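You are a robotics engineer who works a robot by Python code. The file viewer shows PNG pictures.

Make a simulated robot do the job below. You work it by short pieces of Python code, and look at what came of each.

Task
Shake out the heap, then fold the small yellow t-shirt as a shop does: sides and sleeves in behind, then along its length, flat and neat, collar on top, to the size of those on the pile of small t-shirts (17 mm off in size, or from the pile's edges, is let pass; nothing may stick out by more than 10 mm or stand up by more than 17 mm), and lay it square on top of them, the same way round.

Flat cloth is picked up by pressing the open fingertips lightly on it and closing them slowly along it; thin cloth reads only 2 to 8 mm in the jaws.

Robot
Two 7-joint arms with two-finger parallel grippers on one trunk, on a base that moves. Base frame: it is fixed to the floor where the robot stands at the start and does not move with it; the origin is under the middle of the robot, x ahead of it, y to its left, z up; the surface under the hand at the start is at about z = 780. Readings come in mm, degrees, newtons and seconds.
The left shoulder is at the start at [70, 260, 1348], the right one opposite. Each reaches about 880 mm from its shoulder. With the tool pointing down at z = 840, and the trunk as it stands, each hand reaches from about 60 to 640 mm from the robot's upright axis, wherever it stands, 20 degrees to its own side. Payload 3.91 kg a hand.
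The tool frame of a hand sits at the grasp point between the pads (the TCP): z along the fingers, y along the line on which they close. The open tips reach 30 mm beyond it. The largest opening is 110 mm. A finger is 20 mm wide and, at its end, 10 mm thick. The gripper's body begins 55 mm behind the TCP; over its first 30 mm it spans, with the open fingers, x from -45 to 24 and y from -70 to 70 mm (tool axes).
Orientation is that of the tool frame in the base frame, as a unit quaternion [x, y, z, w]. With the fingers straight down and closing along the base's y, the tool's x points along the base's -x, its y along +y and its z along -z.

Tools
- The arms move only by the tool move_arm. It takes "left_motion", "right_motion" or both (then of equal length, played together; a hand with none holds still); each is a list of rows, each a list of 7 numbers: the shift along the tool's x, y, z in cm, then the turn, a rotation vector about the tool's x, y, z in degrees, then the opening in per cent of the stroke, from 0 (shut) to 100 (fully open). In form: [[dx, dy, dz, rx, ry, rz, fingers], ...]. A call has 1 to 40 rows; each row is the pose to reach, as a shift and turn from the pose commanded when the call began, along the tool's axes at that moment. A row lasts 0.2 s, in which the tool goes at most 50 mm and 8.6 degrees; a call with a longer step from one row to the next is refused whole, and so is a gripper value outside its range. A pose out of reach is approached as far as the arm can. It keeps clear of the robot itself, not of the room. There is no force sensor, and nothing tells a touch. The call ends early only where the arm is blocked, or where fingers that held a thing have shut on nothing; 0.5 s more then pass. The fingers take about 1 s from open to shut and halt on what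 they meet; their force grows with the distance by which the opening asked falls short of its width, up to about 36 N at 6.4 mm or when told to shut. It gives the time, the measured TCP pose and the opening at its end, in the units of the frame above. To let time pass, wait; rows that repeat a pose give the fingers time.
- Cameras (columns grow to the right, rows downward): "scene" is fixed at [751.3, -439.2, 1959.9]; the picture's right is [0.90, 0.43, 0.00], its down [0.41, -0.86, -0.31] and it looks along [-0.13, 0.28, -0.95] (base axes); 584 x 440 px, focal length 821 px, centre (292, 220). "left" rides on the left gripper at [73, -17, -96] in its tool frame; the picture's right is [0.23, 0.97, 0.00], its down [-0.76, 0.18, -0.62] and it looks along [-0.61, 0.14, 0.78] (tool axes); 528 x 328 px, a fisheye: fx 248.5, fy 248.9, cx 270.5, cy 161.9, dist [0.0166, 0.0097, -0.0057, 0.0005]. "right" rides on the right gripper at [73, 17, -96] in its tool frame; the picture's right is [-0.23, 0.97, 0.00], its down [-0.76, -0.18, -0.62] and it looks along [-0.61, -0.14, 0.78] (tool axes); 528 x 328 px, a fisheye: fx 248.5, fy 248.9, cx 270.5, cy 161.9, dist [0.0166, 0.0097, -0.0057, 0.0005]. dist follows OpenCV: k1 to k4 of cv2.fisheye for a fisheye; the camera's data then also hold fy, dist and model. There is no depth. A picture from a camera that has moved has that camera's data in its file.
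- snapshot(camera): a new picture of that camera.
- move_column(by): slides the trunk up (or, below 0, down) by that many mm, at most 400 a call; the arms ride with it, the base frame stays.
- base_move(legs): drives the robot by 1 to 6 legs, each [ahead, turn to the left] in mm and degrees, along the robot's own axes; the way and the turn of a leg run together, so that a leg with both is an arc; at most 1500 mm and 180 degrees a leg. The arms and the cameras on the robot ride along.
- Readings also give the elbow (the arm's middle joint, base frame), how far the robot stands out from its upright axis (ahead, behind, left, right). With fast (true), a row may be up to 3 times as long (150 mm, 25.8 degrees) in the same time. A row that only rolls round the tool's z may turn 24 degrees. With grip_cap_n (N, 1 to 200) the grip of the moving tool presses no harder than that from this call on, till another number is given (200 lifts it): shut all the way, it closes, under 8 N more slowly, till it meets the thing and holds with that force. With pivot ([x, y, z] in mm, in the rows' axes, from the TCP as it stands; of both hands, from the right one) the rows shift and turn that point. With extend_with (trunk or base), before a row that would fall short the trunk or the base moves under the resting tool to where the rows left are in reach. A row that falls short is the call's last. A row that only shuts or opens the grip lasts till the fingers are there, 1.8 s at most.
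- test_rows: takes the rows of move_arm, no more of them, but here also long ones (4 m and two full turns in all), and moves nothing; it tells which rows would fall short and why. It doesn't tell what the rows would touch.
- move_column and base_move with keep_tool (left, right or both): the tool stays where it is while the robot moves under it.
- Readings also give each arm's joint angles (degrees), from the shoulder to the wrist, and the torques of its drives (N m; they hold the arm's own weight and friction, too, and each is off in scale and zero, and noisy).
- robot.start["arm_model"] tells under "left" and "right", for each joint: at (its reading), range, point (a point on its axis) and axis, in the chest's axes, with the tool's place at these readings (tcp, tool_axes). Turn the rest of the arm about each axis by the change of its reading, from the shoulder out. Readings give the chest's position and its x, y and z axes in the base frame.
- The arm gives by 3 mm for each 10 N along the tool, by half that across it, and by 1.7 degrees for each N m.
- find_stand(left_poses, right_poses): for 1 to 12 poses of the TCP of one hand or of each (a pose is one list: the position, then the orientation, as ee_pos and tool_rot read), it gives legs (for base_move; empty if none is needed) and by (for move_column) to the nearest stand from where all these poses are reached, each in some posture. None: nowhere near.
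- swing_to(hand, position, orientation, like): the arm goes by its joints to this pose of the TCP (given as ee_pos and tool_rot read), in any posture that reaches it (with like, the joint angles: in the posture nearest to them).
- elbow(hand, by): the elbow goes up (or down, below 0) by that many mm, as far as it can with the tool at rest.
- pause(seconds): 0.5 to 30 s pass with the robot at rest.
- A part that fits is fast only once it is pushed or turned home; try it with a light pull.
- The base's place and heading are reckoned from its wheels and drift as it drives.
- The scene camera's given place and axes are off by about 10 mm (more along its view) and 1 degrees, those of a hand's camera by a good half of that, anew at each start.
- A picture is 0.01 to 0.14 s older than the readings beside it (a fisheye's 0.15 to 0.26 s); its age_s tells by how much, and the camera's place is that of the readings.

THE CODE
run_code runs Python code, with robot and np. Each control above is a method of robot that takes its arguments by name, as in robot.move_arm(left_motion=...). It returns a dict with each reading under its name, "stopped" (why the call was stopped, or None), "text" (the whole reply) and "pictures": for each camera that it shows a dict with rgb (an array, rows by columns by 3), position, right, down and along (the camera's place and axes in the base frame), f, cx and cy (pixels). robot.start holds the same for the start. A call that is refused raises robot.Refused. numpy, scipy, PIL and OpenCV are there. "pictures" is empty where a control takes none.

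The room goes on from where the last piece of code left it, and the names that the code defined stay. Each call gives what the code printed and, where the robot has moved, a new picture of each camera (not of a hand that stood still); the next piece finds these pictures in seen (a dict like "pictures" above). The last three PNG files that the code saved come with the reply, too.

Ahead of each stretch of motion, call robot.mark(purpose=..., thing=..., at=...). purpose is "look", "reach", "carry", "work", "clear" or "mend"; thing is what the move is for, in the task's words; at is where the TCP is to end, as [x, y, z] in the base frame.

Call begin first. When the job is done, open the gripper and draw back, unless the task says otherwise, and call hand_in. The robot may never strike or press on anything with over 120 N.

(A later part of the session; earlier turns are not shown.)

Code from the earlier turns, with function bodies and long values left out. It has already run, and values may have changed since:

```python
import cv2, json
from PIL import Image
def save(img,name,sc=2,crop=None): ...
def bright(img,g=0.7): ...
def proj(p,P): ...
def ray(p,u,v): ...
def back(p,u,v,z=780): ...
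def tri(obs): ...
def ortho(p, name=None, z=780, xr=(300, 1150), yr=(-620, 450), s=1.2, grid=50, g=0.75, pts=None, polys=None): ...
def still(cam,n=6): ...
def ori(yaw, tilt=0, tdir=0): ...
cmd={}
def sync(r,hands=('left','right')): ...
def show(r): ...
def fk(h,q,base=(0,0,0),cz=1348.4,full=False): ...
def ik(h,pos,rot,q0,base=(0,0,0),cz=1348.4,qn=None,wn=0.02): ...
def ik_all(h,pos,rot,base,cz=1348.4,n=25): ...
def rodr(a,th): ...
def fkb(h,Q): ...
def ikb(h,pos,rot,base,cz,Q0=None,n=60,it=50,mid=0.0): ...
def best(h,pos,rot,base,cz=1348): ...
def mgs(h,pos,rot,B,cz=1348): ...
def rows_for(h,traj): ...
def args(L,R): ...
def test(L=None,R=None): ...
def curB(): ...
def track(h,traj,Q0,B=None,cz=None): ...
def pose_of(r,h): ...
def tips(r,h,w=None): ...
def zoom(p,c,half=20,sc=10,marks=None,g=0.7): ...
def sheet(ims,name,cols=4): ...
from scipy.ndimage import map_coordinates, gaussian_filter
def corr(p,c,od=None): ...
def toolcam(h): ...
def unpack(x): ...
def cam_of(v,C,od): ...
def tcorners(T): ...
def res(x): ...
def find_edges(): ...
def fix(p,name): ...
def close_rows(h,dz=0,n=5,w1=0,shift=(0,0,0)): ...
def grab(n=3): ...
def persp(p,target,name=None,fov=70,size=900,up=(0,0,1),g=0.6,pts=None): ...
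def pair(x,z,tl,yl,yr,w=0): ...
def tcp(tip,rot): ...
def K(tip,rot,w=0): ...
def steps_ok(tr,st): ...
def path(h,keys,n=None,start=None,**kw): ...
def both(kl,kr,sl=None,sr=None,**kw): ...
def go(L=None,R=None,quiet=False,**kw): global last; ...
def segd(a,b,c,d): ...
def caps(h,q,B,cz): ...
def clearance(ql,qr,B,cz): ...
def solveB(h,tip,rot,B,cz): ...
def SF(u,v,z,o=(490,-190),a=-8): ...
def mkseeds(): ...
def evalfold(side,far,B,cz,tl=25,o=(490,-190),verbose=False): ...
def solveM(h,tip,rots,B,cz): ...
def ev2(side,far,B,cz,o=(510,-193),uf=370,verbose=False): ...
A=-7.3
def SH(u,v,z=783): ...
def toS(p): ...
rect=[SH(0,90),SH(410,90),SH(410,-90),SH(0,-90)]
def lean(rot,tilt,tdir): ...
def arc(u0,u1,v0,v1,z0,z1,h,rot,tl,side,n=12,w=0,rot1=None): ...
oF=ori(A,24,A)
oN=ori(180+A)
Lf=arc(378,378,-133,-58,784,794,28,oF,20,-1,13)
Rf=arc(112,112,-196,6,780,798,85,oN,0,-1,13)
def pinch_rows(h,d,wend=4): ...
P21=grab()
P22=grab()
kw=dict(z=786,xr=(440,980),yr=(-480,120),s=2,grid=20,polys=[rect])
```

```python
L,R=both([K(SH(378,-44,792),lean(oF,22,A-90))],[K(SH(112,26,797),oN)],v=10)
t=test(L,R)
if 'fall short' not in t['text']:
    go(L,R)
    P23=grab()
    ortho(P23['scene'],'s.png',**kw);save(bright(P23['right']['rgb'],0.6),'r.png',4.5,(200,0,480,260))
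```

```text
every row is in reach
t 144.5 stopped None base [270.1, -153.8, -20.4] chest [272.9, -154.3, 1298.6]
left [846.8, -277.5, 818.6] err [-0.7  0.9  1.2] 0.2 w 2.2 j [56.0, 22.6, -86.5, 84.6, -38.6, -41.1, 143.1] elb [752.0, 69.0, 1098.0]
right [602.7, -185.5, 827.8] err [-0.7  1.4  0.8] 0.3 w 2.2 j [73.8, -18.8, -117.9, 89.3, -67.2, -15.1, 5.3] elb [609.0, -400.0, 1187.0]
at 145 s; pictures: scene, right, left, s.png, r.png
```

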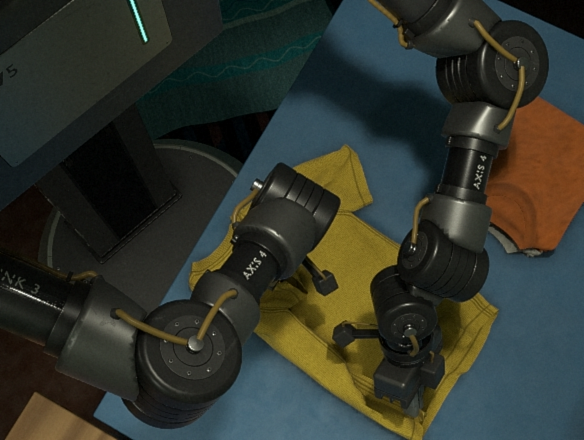

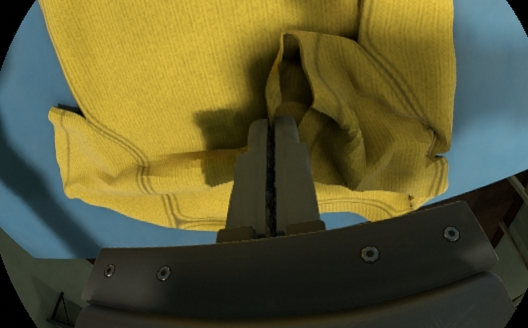

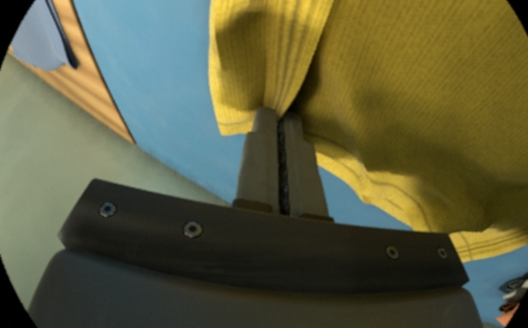

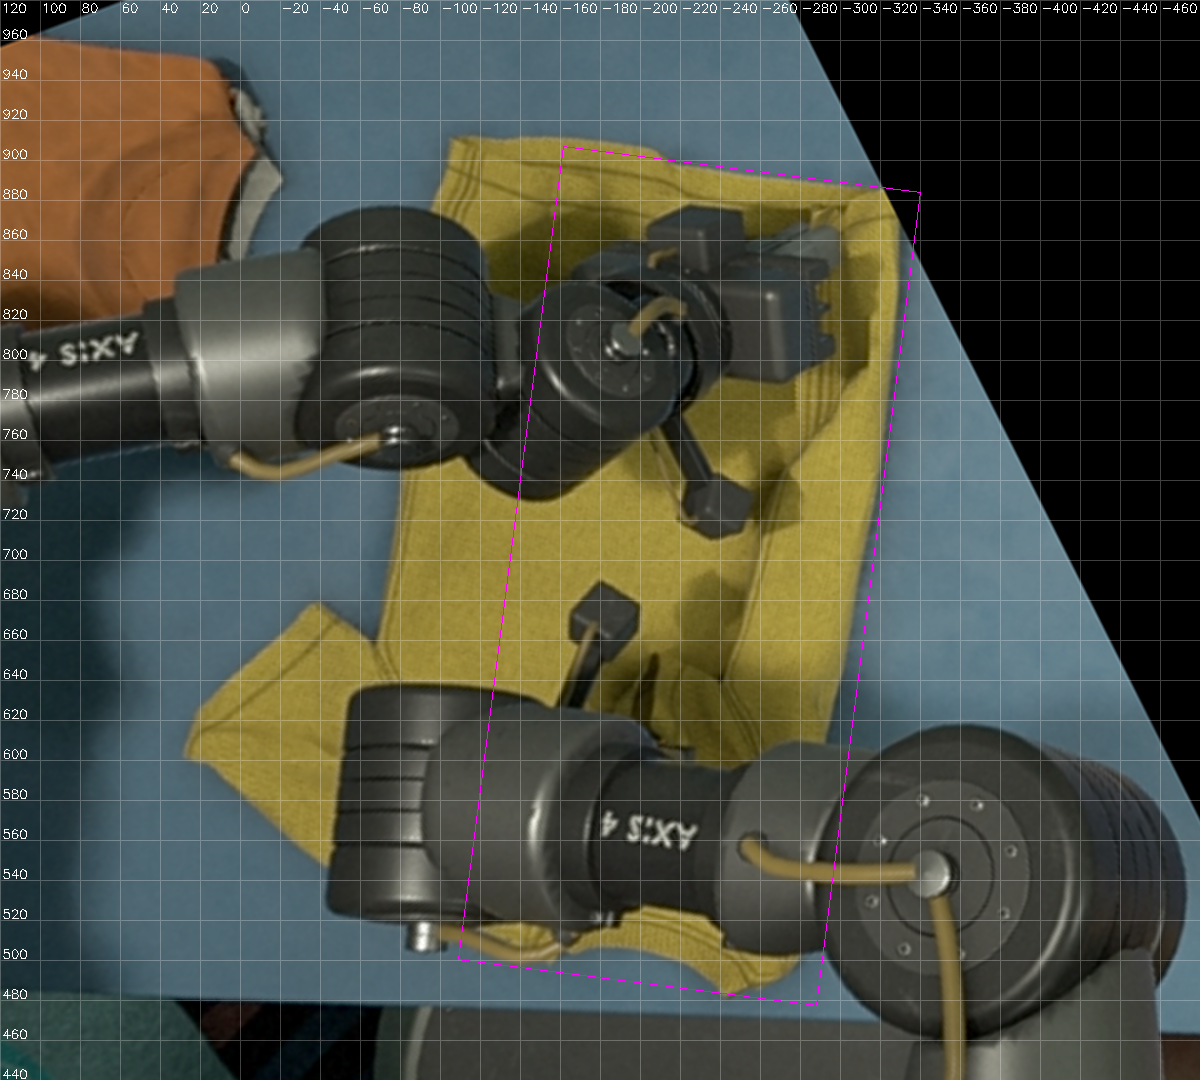

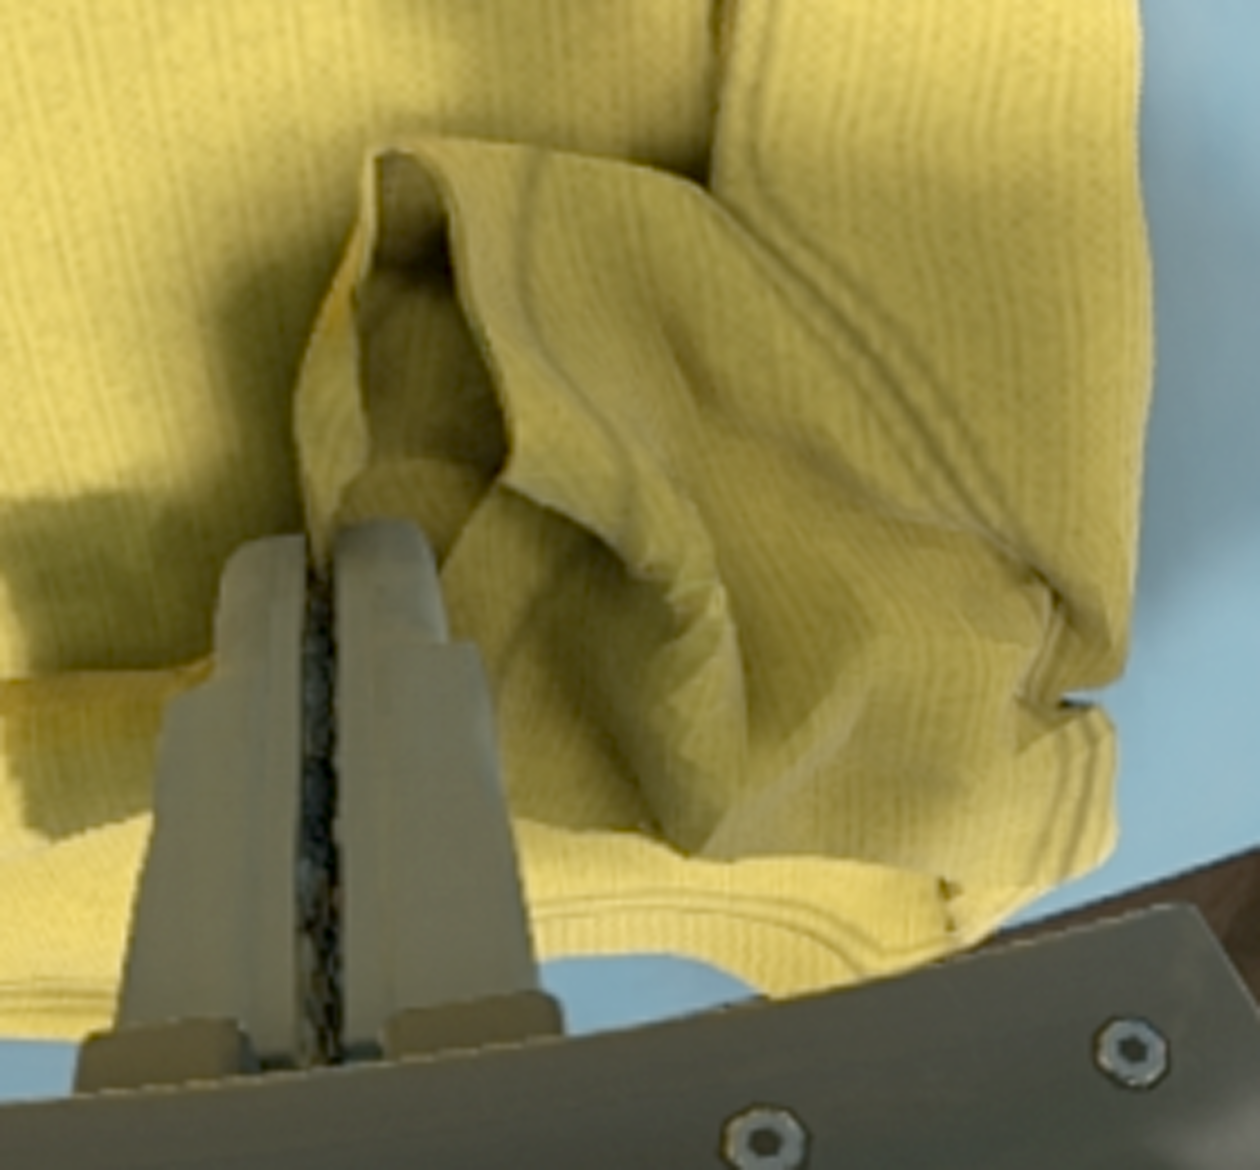

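```python
oFe=lean(oF,22,A-90)
L,R=both([K(SH(379,-57,791),oFe)],[K(SH(110,19,794),oN)],v=8)
go(L,R,quiet=True)
pl,rl,_=cmd['left'];pr,rr,_=cmd['right']
go([(pl+[0,0,3],rl,20)],[(pr+[0,0,2],rr,22)],quiet=True)
robot.mark(purpose='clear',thing='right flap of the small yellow t-shirt',at=[590,-330,920])
L,R=both([K(SH(379,-35,800),oFe,22),K(SH(375,0,840),lean(oF,15,A-90),30),K(SH(365,60,880),lean(oF,5,A-90),32)],[K(SH(110,32,806),oN,24),K(SH(105,15,860),oN,30),K(SH(90,-60,890),oN,32)],v=30)
t=test(L,R)
if 'fall short' not in t['text']:
    go(L,R)
    P24=grab()
    ortho(P24['scene'],'s.png',**kw);ortho(P24['right'],'r.png',**kw);save(bright(P24['right']['rgb'],0.65),'r2.png',4,(100,0,400,260))
```

```text
every row is in reach
t 149.0 stopped None base [270.1, -153.8, -20.4] chest [273.0, -154.3, 1298.4]
left [846.1, -180.5, 907.7] err [-0.8  0.9  0.4] 0.1 w 30.3 j [67.6, 27.2, -84.6, 101.3, -80.5, -43.9, 172.5] elb [785.0, 87.0, 1168.0]
right [570.4, -268.3, 920.8] err [-0.2  1.1  0.8] 0.3 w 32.2 j [88.6, -7.7, -114.7, 117.4, -68.4, -12.1, 20.1] elb [622.0, -479.0, 1276.0]
at 149 s; pictures: scene, right, left, s.png, r.png, r2.png
```

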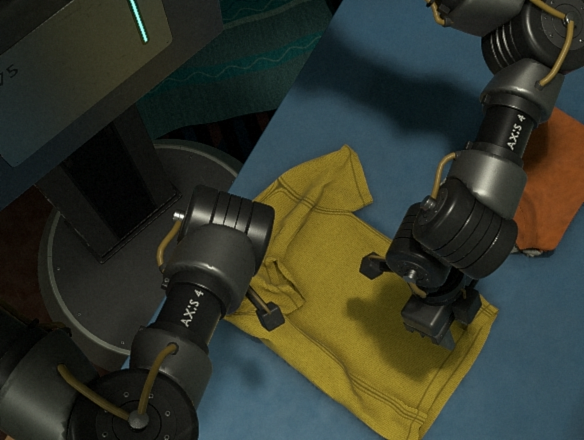

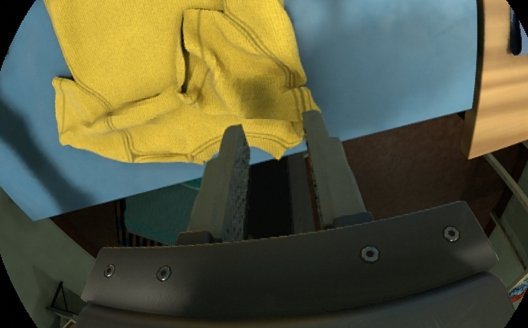

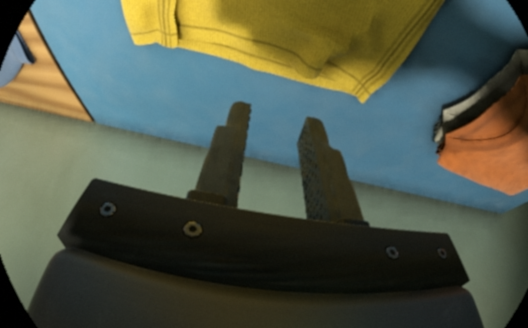

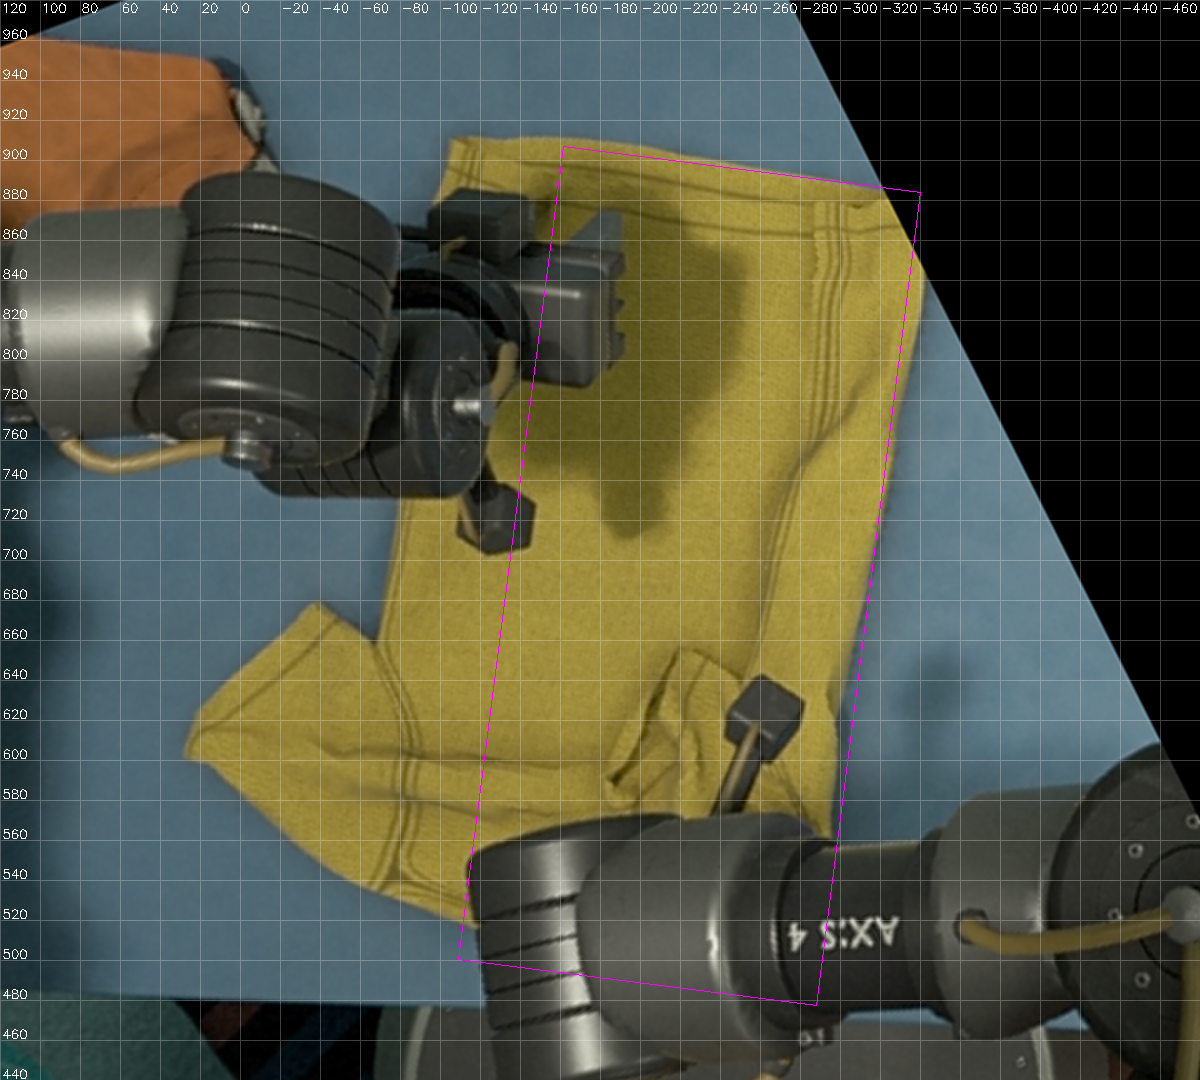

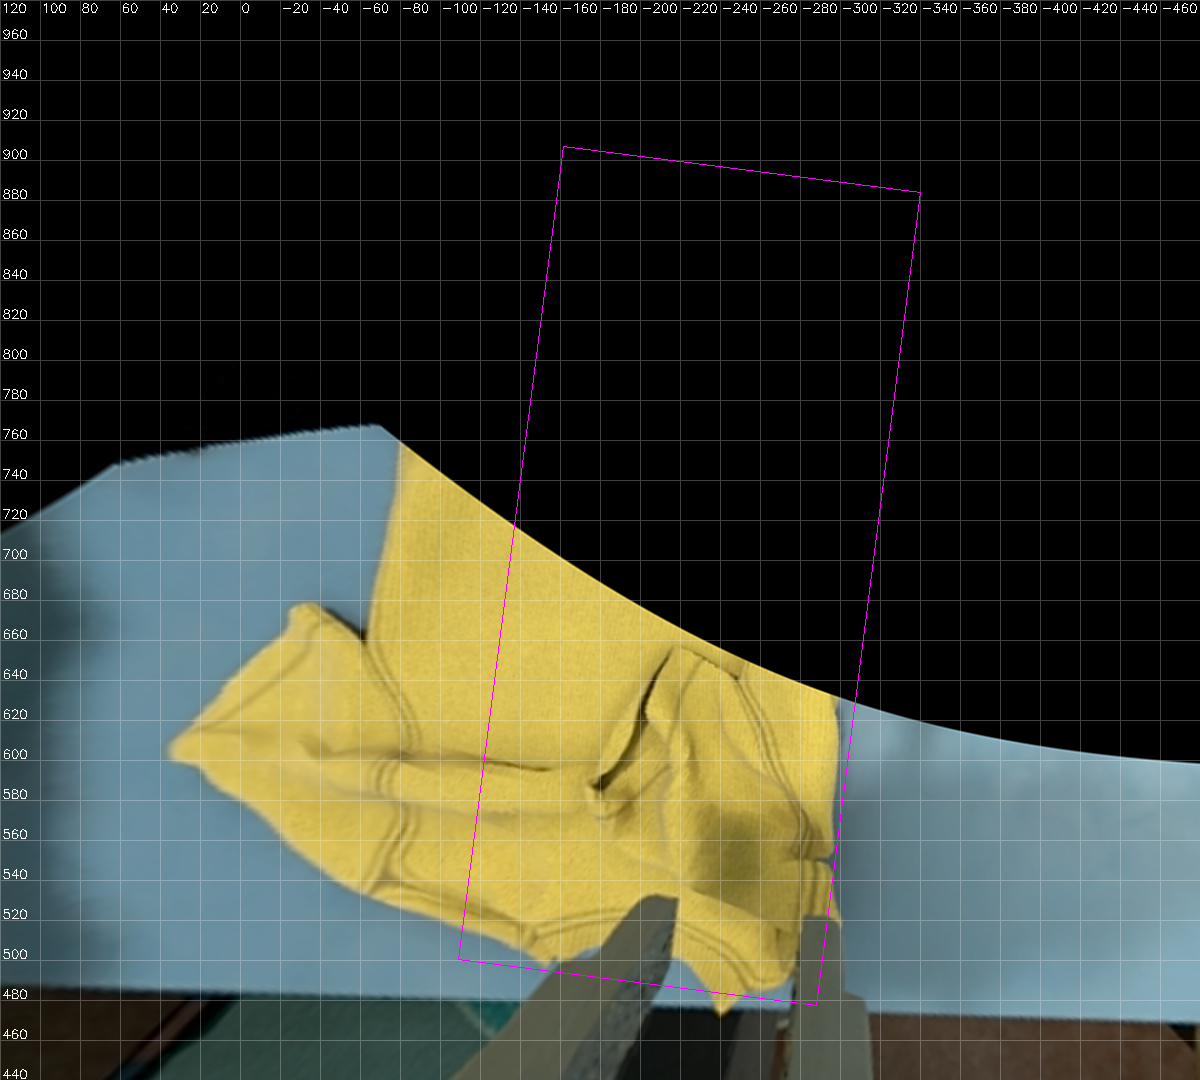

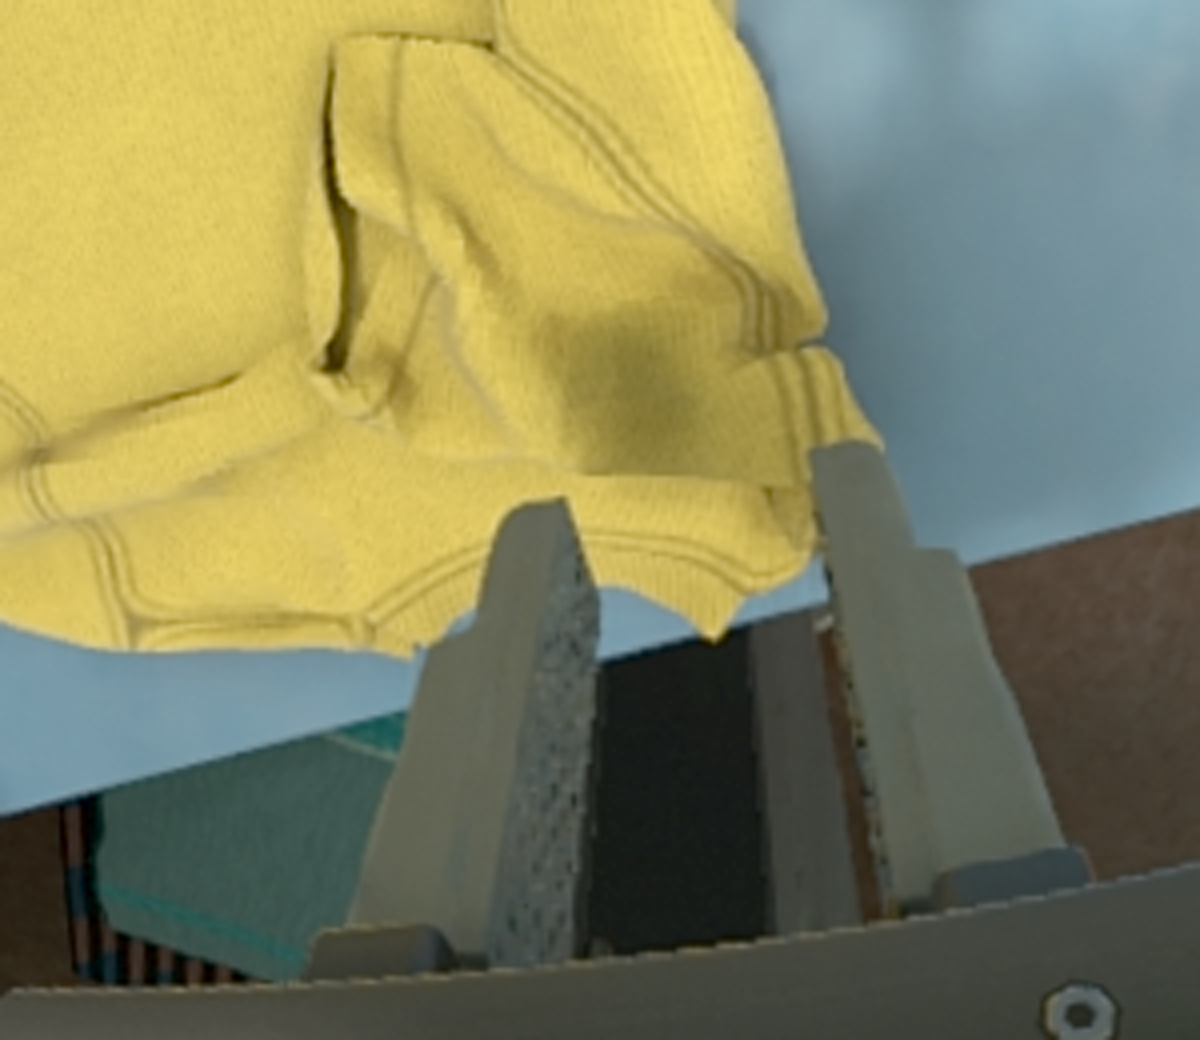

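```python
robot.mark(purpose='reach',thing='left sleeve and left hem of the small yellow t-shirt',at=[605,18,870])
r=robot.base_move(legs=[[0,20.5]]); last=r; sync(r); show(r)
P25=grab()
oN=ori(-180+A); oF=ori(180+A,24,A)
L,R=both([K((720,40,885),ori(-70,10,0),34),K(SH(90,229,850),oN,34)],[K((680,-180,890),ori(185,10,0),32),K(SH(378,142,845),oF,32)],v=40)
t=test(L,R)
B,cz=curB()
wl,ml,ll=track('left',L,last['left_joint angles']);wr,mr,lr=track('right',R,last['right_joint angles'])
print(len(L),wl,ml,wr,mr,[round(clearance(a[0][0],b[0][0],B,cz)) for a,b in zip(ll,lr)]); print(np.round(ll[-1][0]),np.round(lr[-1][0]))
ortho(P25['scene'],'s.png',**kw);ortho(P25['right'],'r.png',**kw);
```

```text
t 151.0 stopped None base [272.6, -152.7, -0.2] chest [272.2, -153.5, 1298.8]
left [818.0, 20.8, 907.8] err [0. 0. 0.] 0.0 w 30.3 j [66.5, 27.1, -82.7, 101.2, -81.5, -44.5, 172.1] elb [666.0, 250.0, 1162.0]
right [590.4, -156.6, 920.3] err [0. 0. 0.] 0.0 w 32.2 j [88.5, -8.1, -114.9, 117.3, -68.6, -12.3, 19.9] elb [712.0, -334.0, 1276.0]
left hand would fall short: row 29 (row 29: joint 3, 7 at its end (1 is at the shoulder); short by 5.0 mm and 215.0 degrees; another posture of the arm reaches the last pose; with extend_with the robot looks for a place from which the rows are in reach)
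32 [7.12785208e-09] [1.] [8.15047504e-10] [5.89355428] [104, 110, 106, 104, 104, 93, 84, 78, 75, 75, 78, 83, 85, 83, 83, 83, 85, 88, 84, 78, 75, 74, 77, 83, 81, 77, 73, 69, 65, 62, 58, 57]
[[  71.   25. -104.  127.  -83.  -26.    6.]] [[  82.  -17. -124.   57.  -57.  -14.   -4.]]
at 151 s; pictures: scene, right, left, s.png, r.png
```

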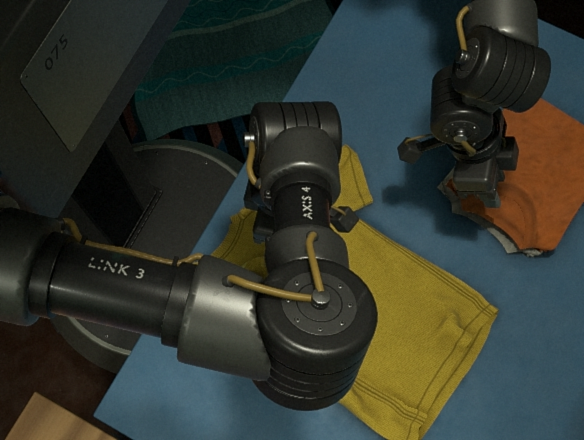

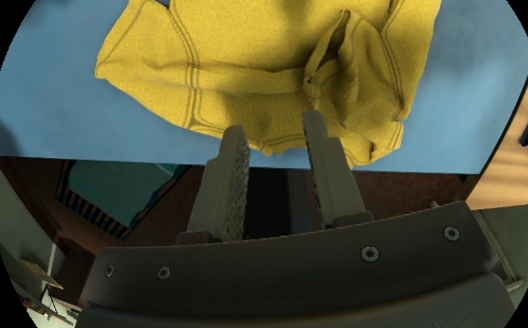

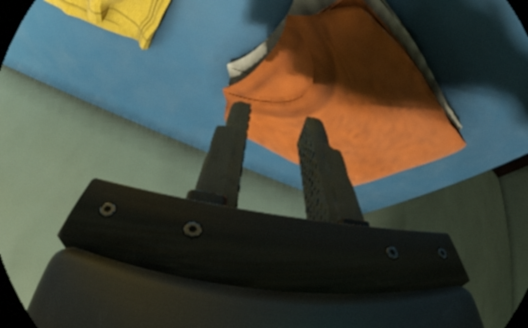

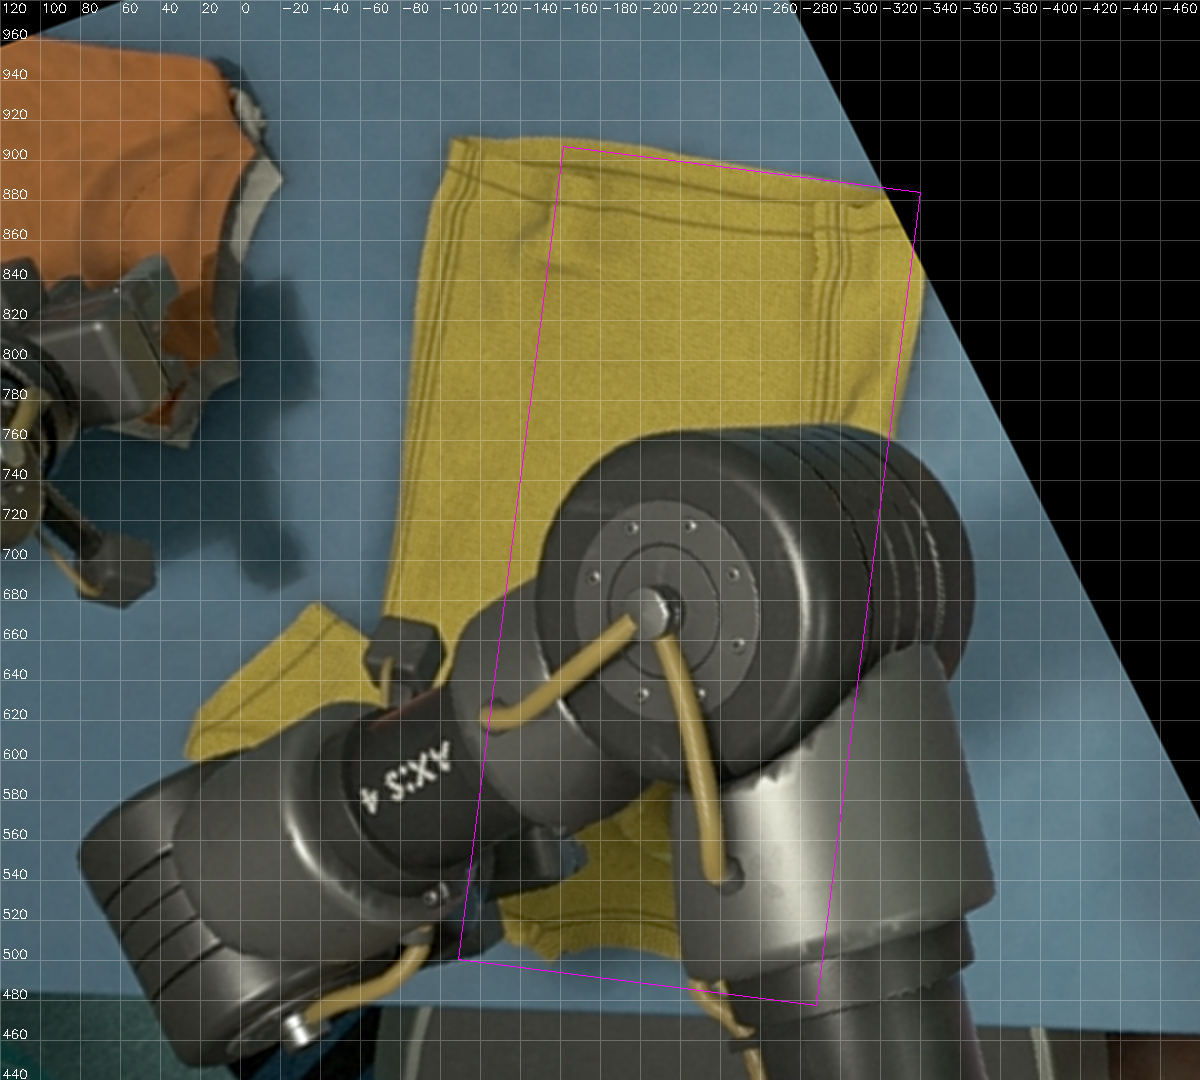

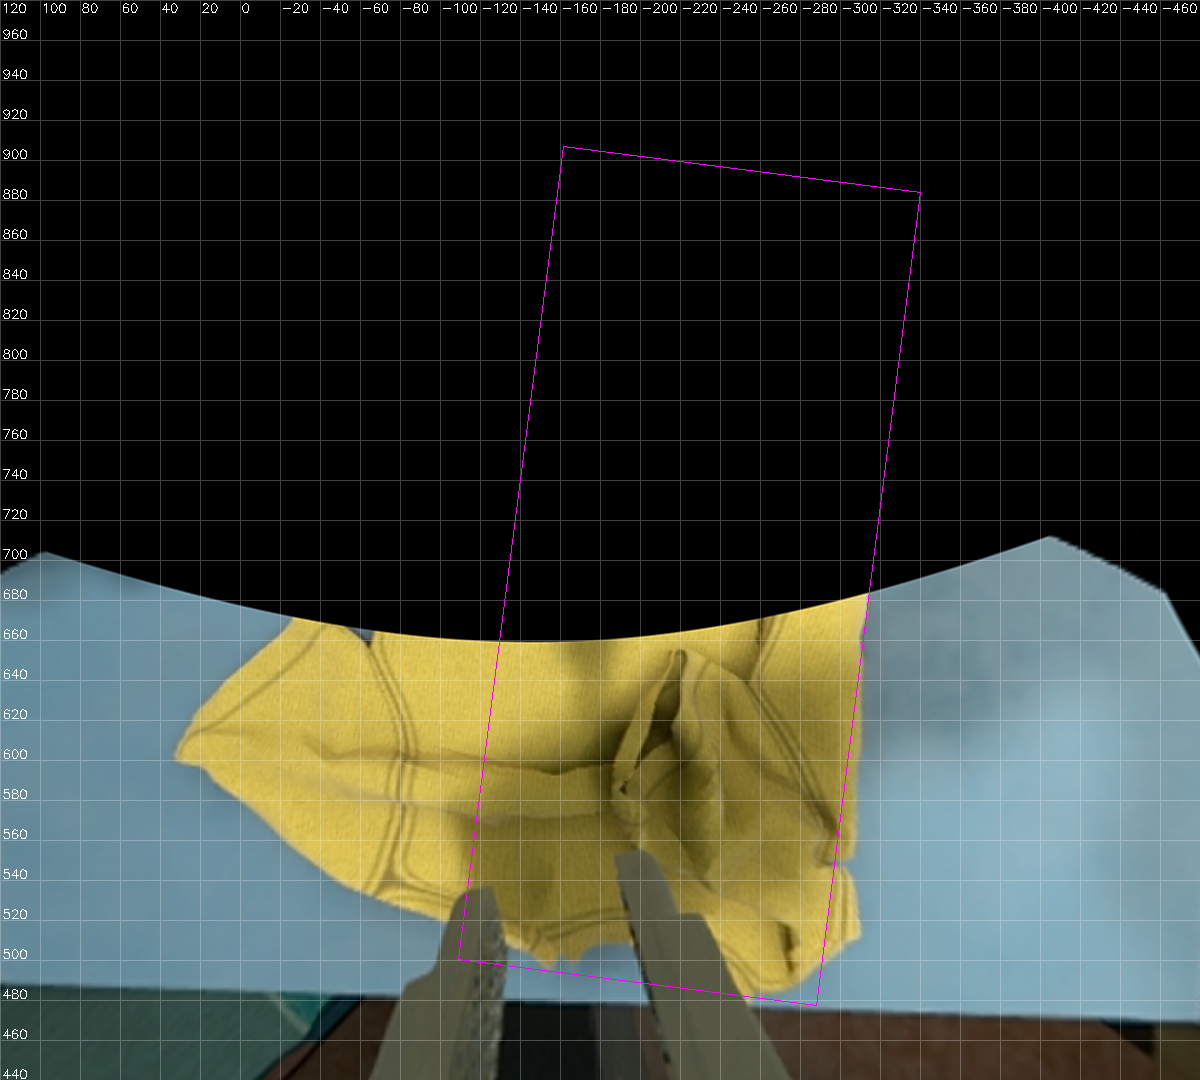

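```python
from scipy.ndimage import uniform_filter, median_filter
def ymask(im):
    f=im.astype(float); return (f[...,0]>f[...,2]*1.35+5)&(f[...,1]>f[...,2]*1.3+5)&(f[...,1]>f[...,0]*0.75)
def sweep(views,xr,yr,zs,s=1.0,win=6,name=None,zlo=777,zhi=817,sg=0.7):
    H=int((xr[1]-xr[0])*s);W=int((yr[1]-yr[0])*s)
    X=xr[1]-np.arange(H)/s; Y=yr[1]-np.arange(W)/s
    G=[np.log(p['rgb'].astype(np.float32)[...,:2].sum(2)+20) for p in views]; M=[ymask(p['rgb']).astype(np.float32) for p in views]
    vol=[]
    for z in zs:
        P=np.stack(np.broadcast_arrays(X[:,None],Y[None,:],np.array([[z]],float)),-1); ims=[];ms=[]
        for p,g,m in zip(views,G,M):
            uv=proj(p,P).astype(np.float32); a=cv2.remap(g,uv[...,0],uv[...,1],cv2.INTER_LINEAR); mm=cv2.remap(m,uv[...,0],uv[...,1],cv2.INTER_LINEAR)>0.9
            a=gaussian_filter(a*mm,sg*s)/(gaussian_filter(mm*1.,sg*s)+1e-6)-gaussian_filter(a*mm,3.5*s)/(gaussian_filter(mm*1.,3.5*s)+1e-6)
            ims.append(np.tanh(a/0.03)*mm); ms.append(mm)
        tot=np.zeros((H,W));cnt=np.zeros((H,W))
        for i in range(len(views)):
            for j in range(i):
                m=(ms[i]&ms[j])*1.; gw=lambda v:gaussian_filter(v*m,win*s*0.7)
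                c=gw(ims[i]*ims[j])/np.sqrt(gw(ims[i]**2)*gw(ims[j]**2)+1e-6); w=gw(np.ones((H,W)))
                tot+=c*w;cnt+=w
        vol.append(tot/(cnt+0.3))
    vol=np.array(vol); k=vol.argmax(0); Z=np.array(zs)[k].astype(float); conf=vol.max(0)
    if name:
        im=cv2.applyColorMap(np.clip((Z-zlo)/(zhi-zlo)*255,0,255).astype(np.uint8),cv2.COLORMAP_TURBO)[...,::-1].copy(); im[conf<0.3]=40
        f=3/s; im=cv2.resize(im,None,fx=f,fy=f,interpolation=cv2.INTER_NEAREST)
        for xx in range(int(np.ceil(xr[0]/20))*20,xr[1],20):
            cv2.putText(im,str(xx),(0,int((xr[1]-xx)*3)),0,0.4,(255,255,255),1)
            for yy in range(int(np.ceil(yr[0]/20))*20,yr[1],20):
                i,j=int((xr[1]-xx)*s),int((yr[1]-yy)*s)
                if i<H and j<W and conf[i,j]>0.3: cv2.putText(im,str(int(round(Z[i,j]-777))),(int(j*f)-8,int(i*f)+4),0,0.45,(0,0,0),1)
        for yy in range(int(np.ceil(yr[0]/20))*20,yr[1],20): cv2.putText(im,str(yy),(int((yr[1]-yy)*3)-12,12),0,0.4,(255,255,255),1)
        Image.fromarray(im).save(name)
    return Z,conf
Z,cf=sweep([P24['right'],P25['right'],P24['scene']],(470,690),(-330,50),np.arange(774,822,1.0),name='h.png')
```

```text
at 151 s; pictures: h.png
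```

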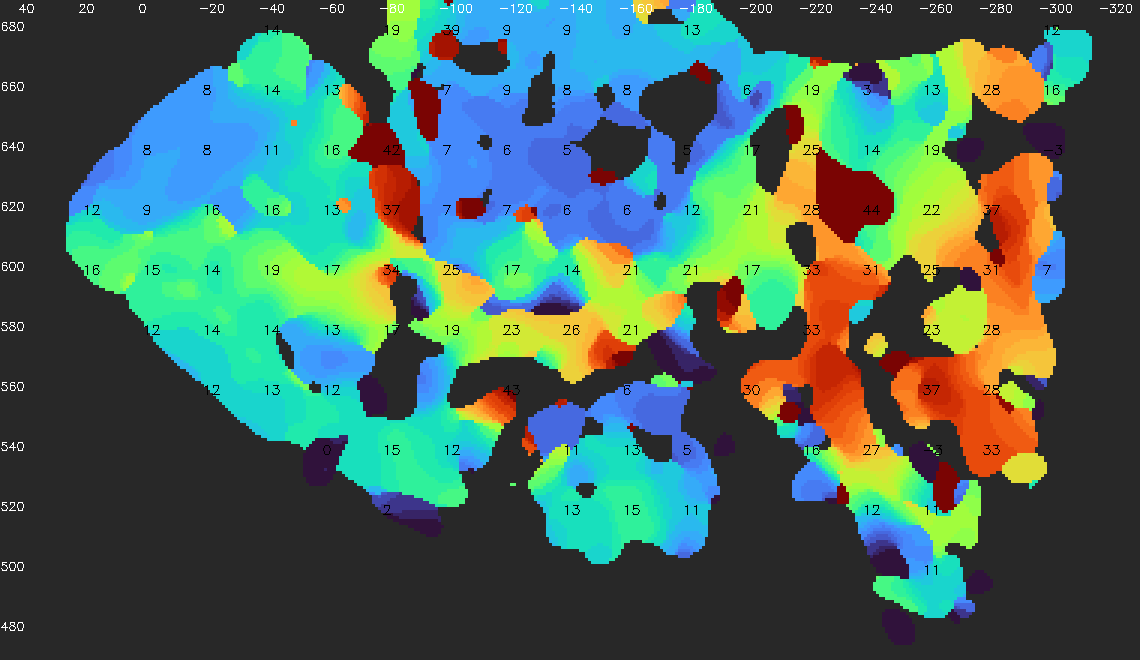

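```python
def gosplit(L,R,k,**kw):
    go(L[:k],R[:k],quiet=True); return go(L[k:],R[k:],**kw)
oN=ori(-180+A); oF=ori(180+A,12,A)
L,R=both([K((700,20,885),ori(-60,8,0),50),K((560,-110,865),ori(-140,0,0),90),K(SH(30,0,825),oN,100)],[K((690,-215,885),ori(185,8,0),50),K((760,-225,860),oF,80),K(SH(285,15,825),oF,90)],v=40)
B,cz=curB()
Ld,Rd=both([K(SH(30,0,781),oN,100)],[K(SH(285,15,783),oF,90)],sl=L[-1],sr=R[-1],v=25)
wl,ml,ll=track('left',L+Ld,last['left_joint angles']);wr,mr,lr=track('right',R+Rd,last['right_joint angles'])
print(len(L),wl,ml,wr,mr,[round(clearance(a[0][0],b[0][0],B,cz)) for a,b in zip(ll,lr)]); print(np.round(ll[-1][0]),np.round(lr[-1][0]))
t=test(L[:22],R[:22])
```

```text
32 [3.1898065e-08] [1.] [3.02296372e-11] [15.28956624] [104, 109, 103, 99, 98, 96, 87, 81, 78, 78, 82, 88, 95, 92, 88, 83, 78, 70, 61, 52, 48, 45, 43, 43, 46, 47, 48, 48, 46, 46, 44, 43, 44, 48, 50]
[[  65.  -16. -117.  101.  -75.  -27.   22.]] [[  79.    2. -124.   86.  -56.  -21.    2.]]
every row is in reach
at 151 s; pictures: scene
```

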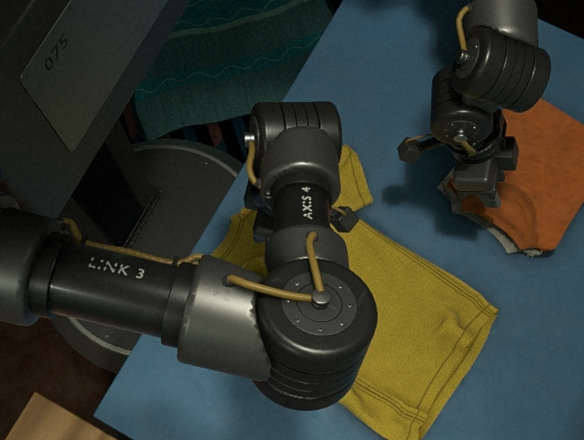

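```python
robot.mark(purpose='reach',thing='collar end and body of the small yellow t-shirt',at=Ld[-1][0].tolist())
go(L[:20],R[:20],quiet=True)
t=test(L[20:]+Ld,R[20:]+Rd)
if 'fall short' not in t['text']:
    go(L[20:]+Ld,R[20:]+Rd)
    P26=grab()
    robot.mark(purpose='work',thing='smooth the small yellow t-shirt flat',at=tcp(SH(307,15,783),oF).tolist())
    go(None,path('right',[K(SH(307,15,783),oF,90)],v=8))
    P27=grab()
    Image.fromarray(np.vstack([cv2.resize(bright(P['left']['rgb'][:250],0.55),None,fx=2.2,fy=2.2,interpolation=cv2.INTER_CUBIC) for P in(P26,P27)])).save('l.png')
```

```text
every row is in reach
t 159.0 stopped None base [272.7, -152.7, -0.2] chest [271.5, -154.4, 1298.8]
left [518.7, -202.9, 812.7] err [-0.1 -0.6  1.7] 0.4 w 98.2 j [69.5, -18.5, -122.0, 102.4, -69.7, -24.4, 25.0] elb [665.0, -40.0, 1161.0]
right [767.4, -219.8, 813.9] err [-0.  -0.8  1.6] 0.2 w 90.1 j [79.3, 2.3, -123.7, 86.4, -55.6, -20.7, 2.0] elb [711.0, -405.0, 1211.0]
t 160.5 stopped None base [272.6, -152.7, -0.2] chest [271.5, -154.5, 1298.5]
left [518.8, -203.0, 812.6] err [ 0.  -0.7  1.6] 0.4 w 98.2 j [69.5, -18.5, -122.0, 102.4, -69.8, -24.4, 25.1] elb [665.0, -40.0, 1160.0]
right [787.7, -222.0, 813.9] err [-1.5 -0.2  1.6] 0.3 w 90.1 j [79.5, 2.3, -123.6, 82.2, -54.5, -17.9, -1.7] elb [711.0, -405.0, 1212.0]
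at 161 s; pictures: scene, right, left, l.png
```

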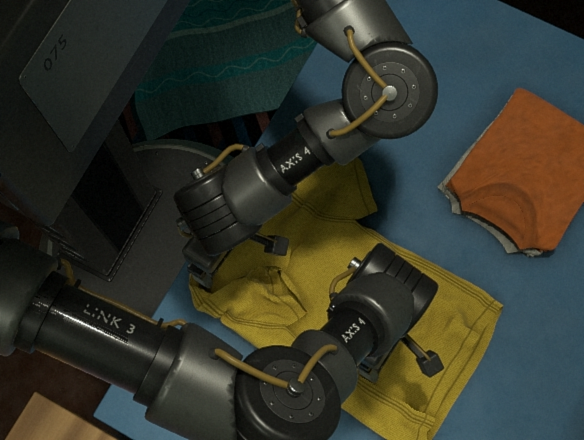

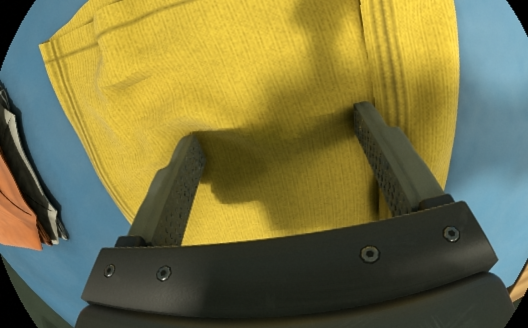

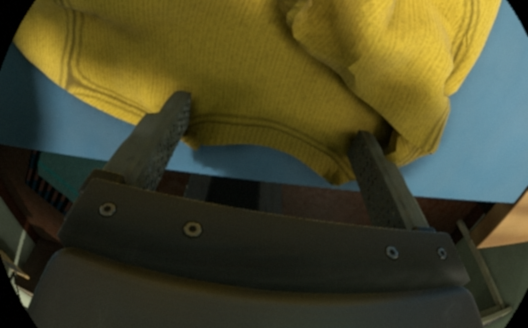

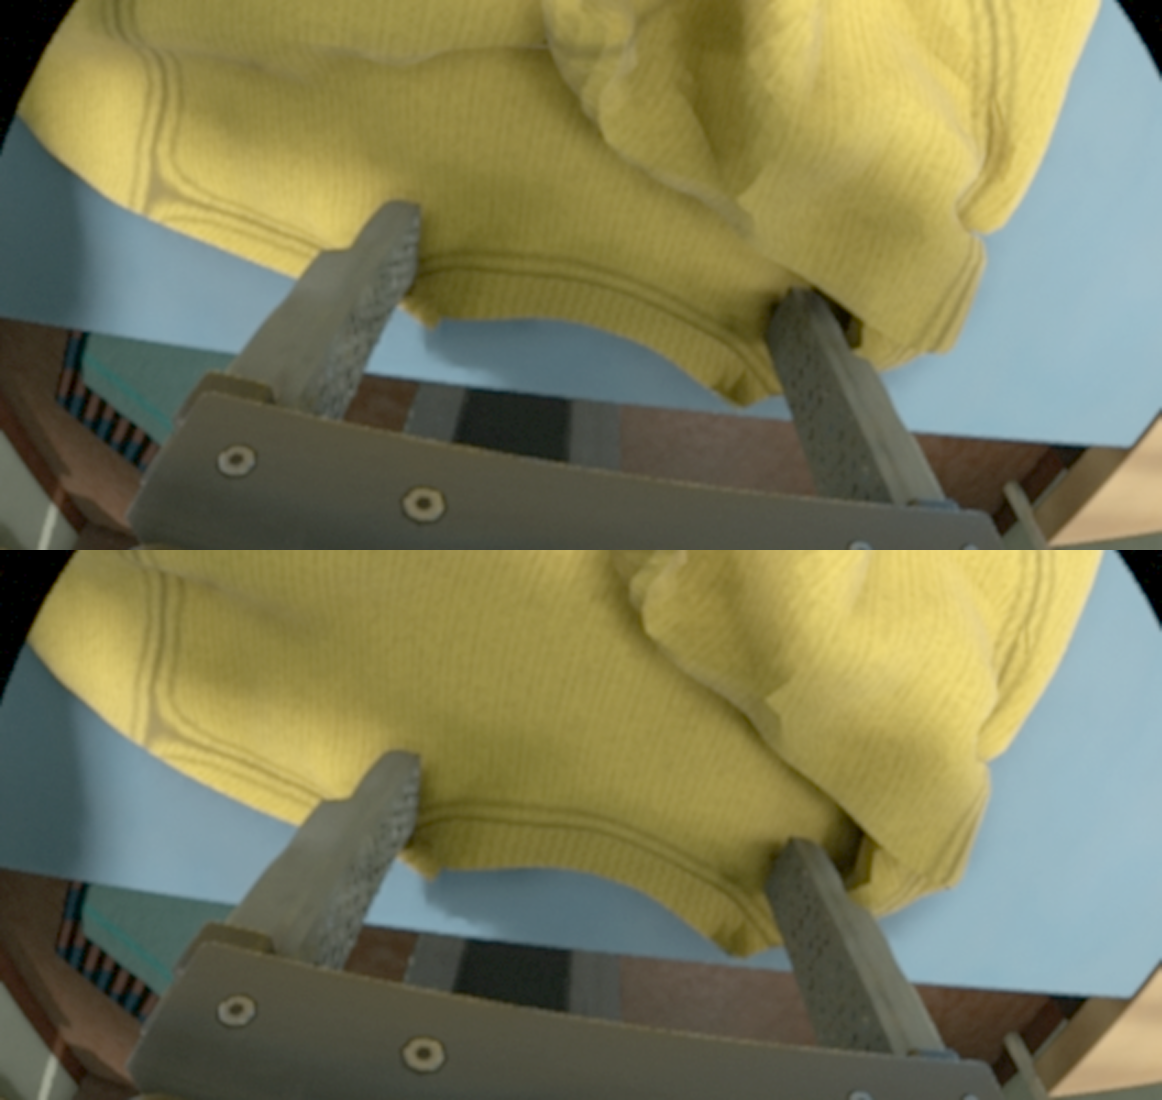

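```python
pl,rl,_=cmd['left'];pr,rr,_=cmd['right']
oF=ori(180+A,24,A)
robot.mark(purpose='reach',thing='left sleeve and left hem of the small yellow t-shirt',at=[615,18,880])
L,R=both([(pl+[0,0,45],rl,90),K(SH(70,120,865),oN,50),K(SH(100,226,850),oN,34)],[(pr+[0,0,40],rr,80),K(SH(392,138,845),oF,32)])
t=test(L,R)
if 'fall short' not in t['text']:
    go(L,R)
    P28=grab()
    kw=dict(z=786,xr=(440,980),yr=(-480,120),s=2,grid=20,polys=[[SH(0,90),SH(430,90),SH(430,-90),SH(0,-90)]])
    ortho(P28['scene'],'s.png',**kw);ortho(P28['right'],'r.png',**kw);ortho(P28['left'],'l.png',**kw)
```

```text
every row is in reach
t 163.3 stopped None base [272.6, -152.7, -0.2] chest [272.4, -153.9, 1298.5]
left [616.8, 13.0, 879.5] err [-0.1  0.  -0.5] 0.3 w 33.4 j [85.7, 18.5, -124.6, 125.9, -62.0, -23.4, 5.4] elb [707.0, 201.0, 1254.0]
right [883.7, -110.5, 872.7] err [ 0.4 -0.6  0.3] 0.3 w 32.1 j [80.7, -15.7, -120.3, 53.5, -58.2, -14.9, -9.2] elb [692.0, -287.0, 1226.0]
at 163 s; pictures: scene, right, left, s.png, r.png, l.png
```

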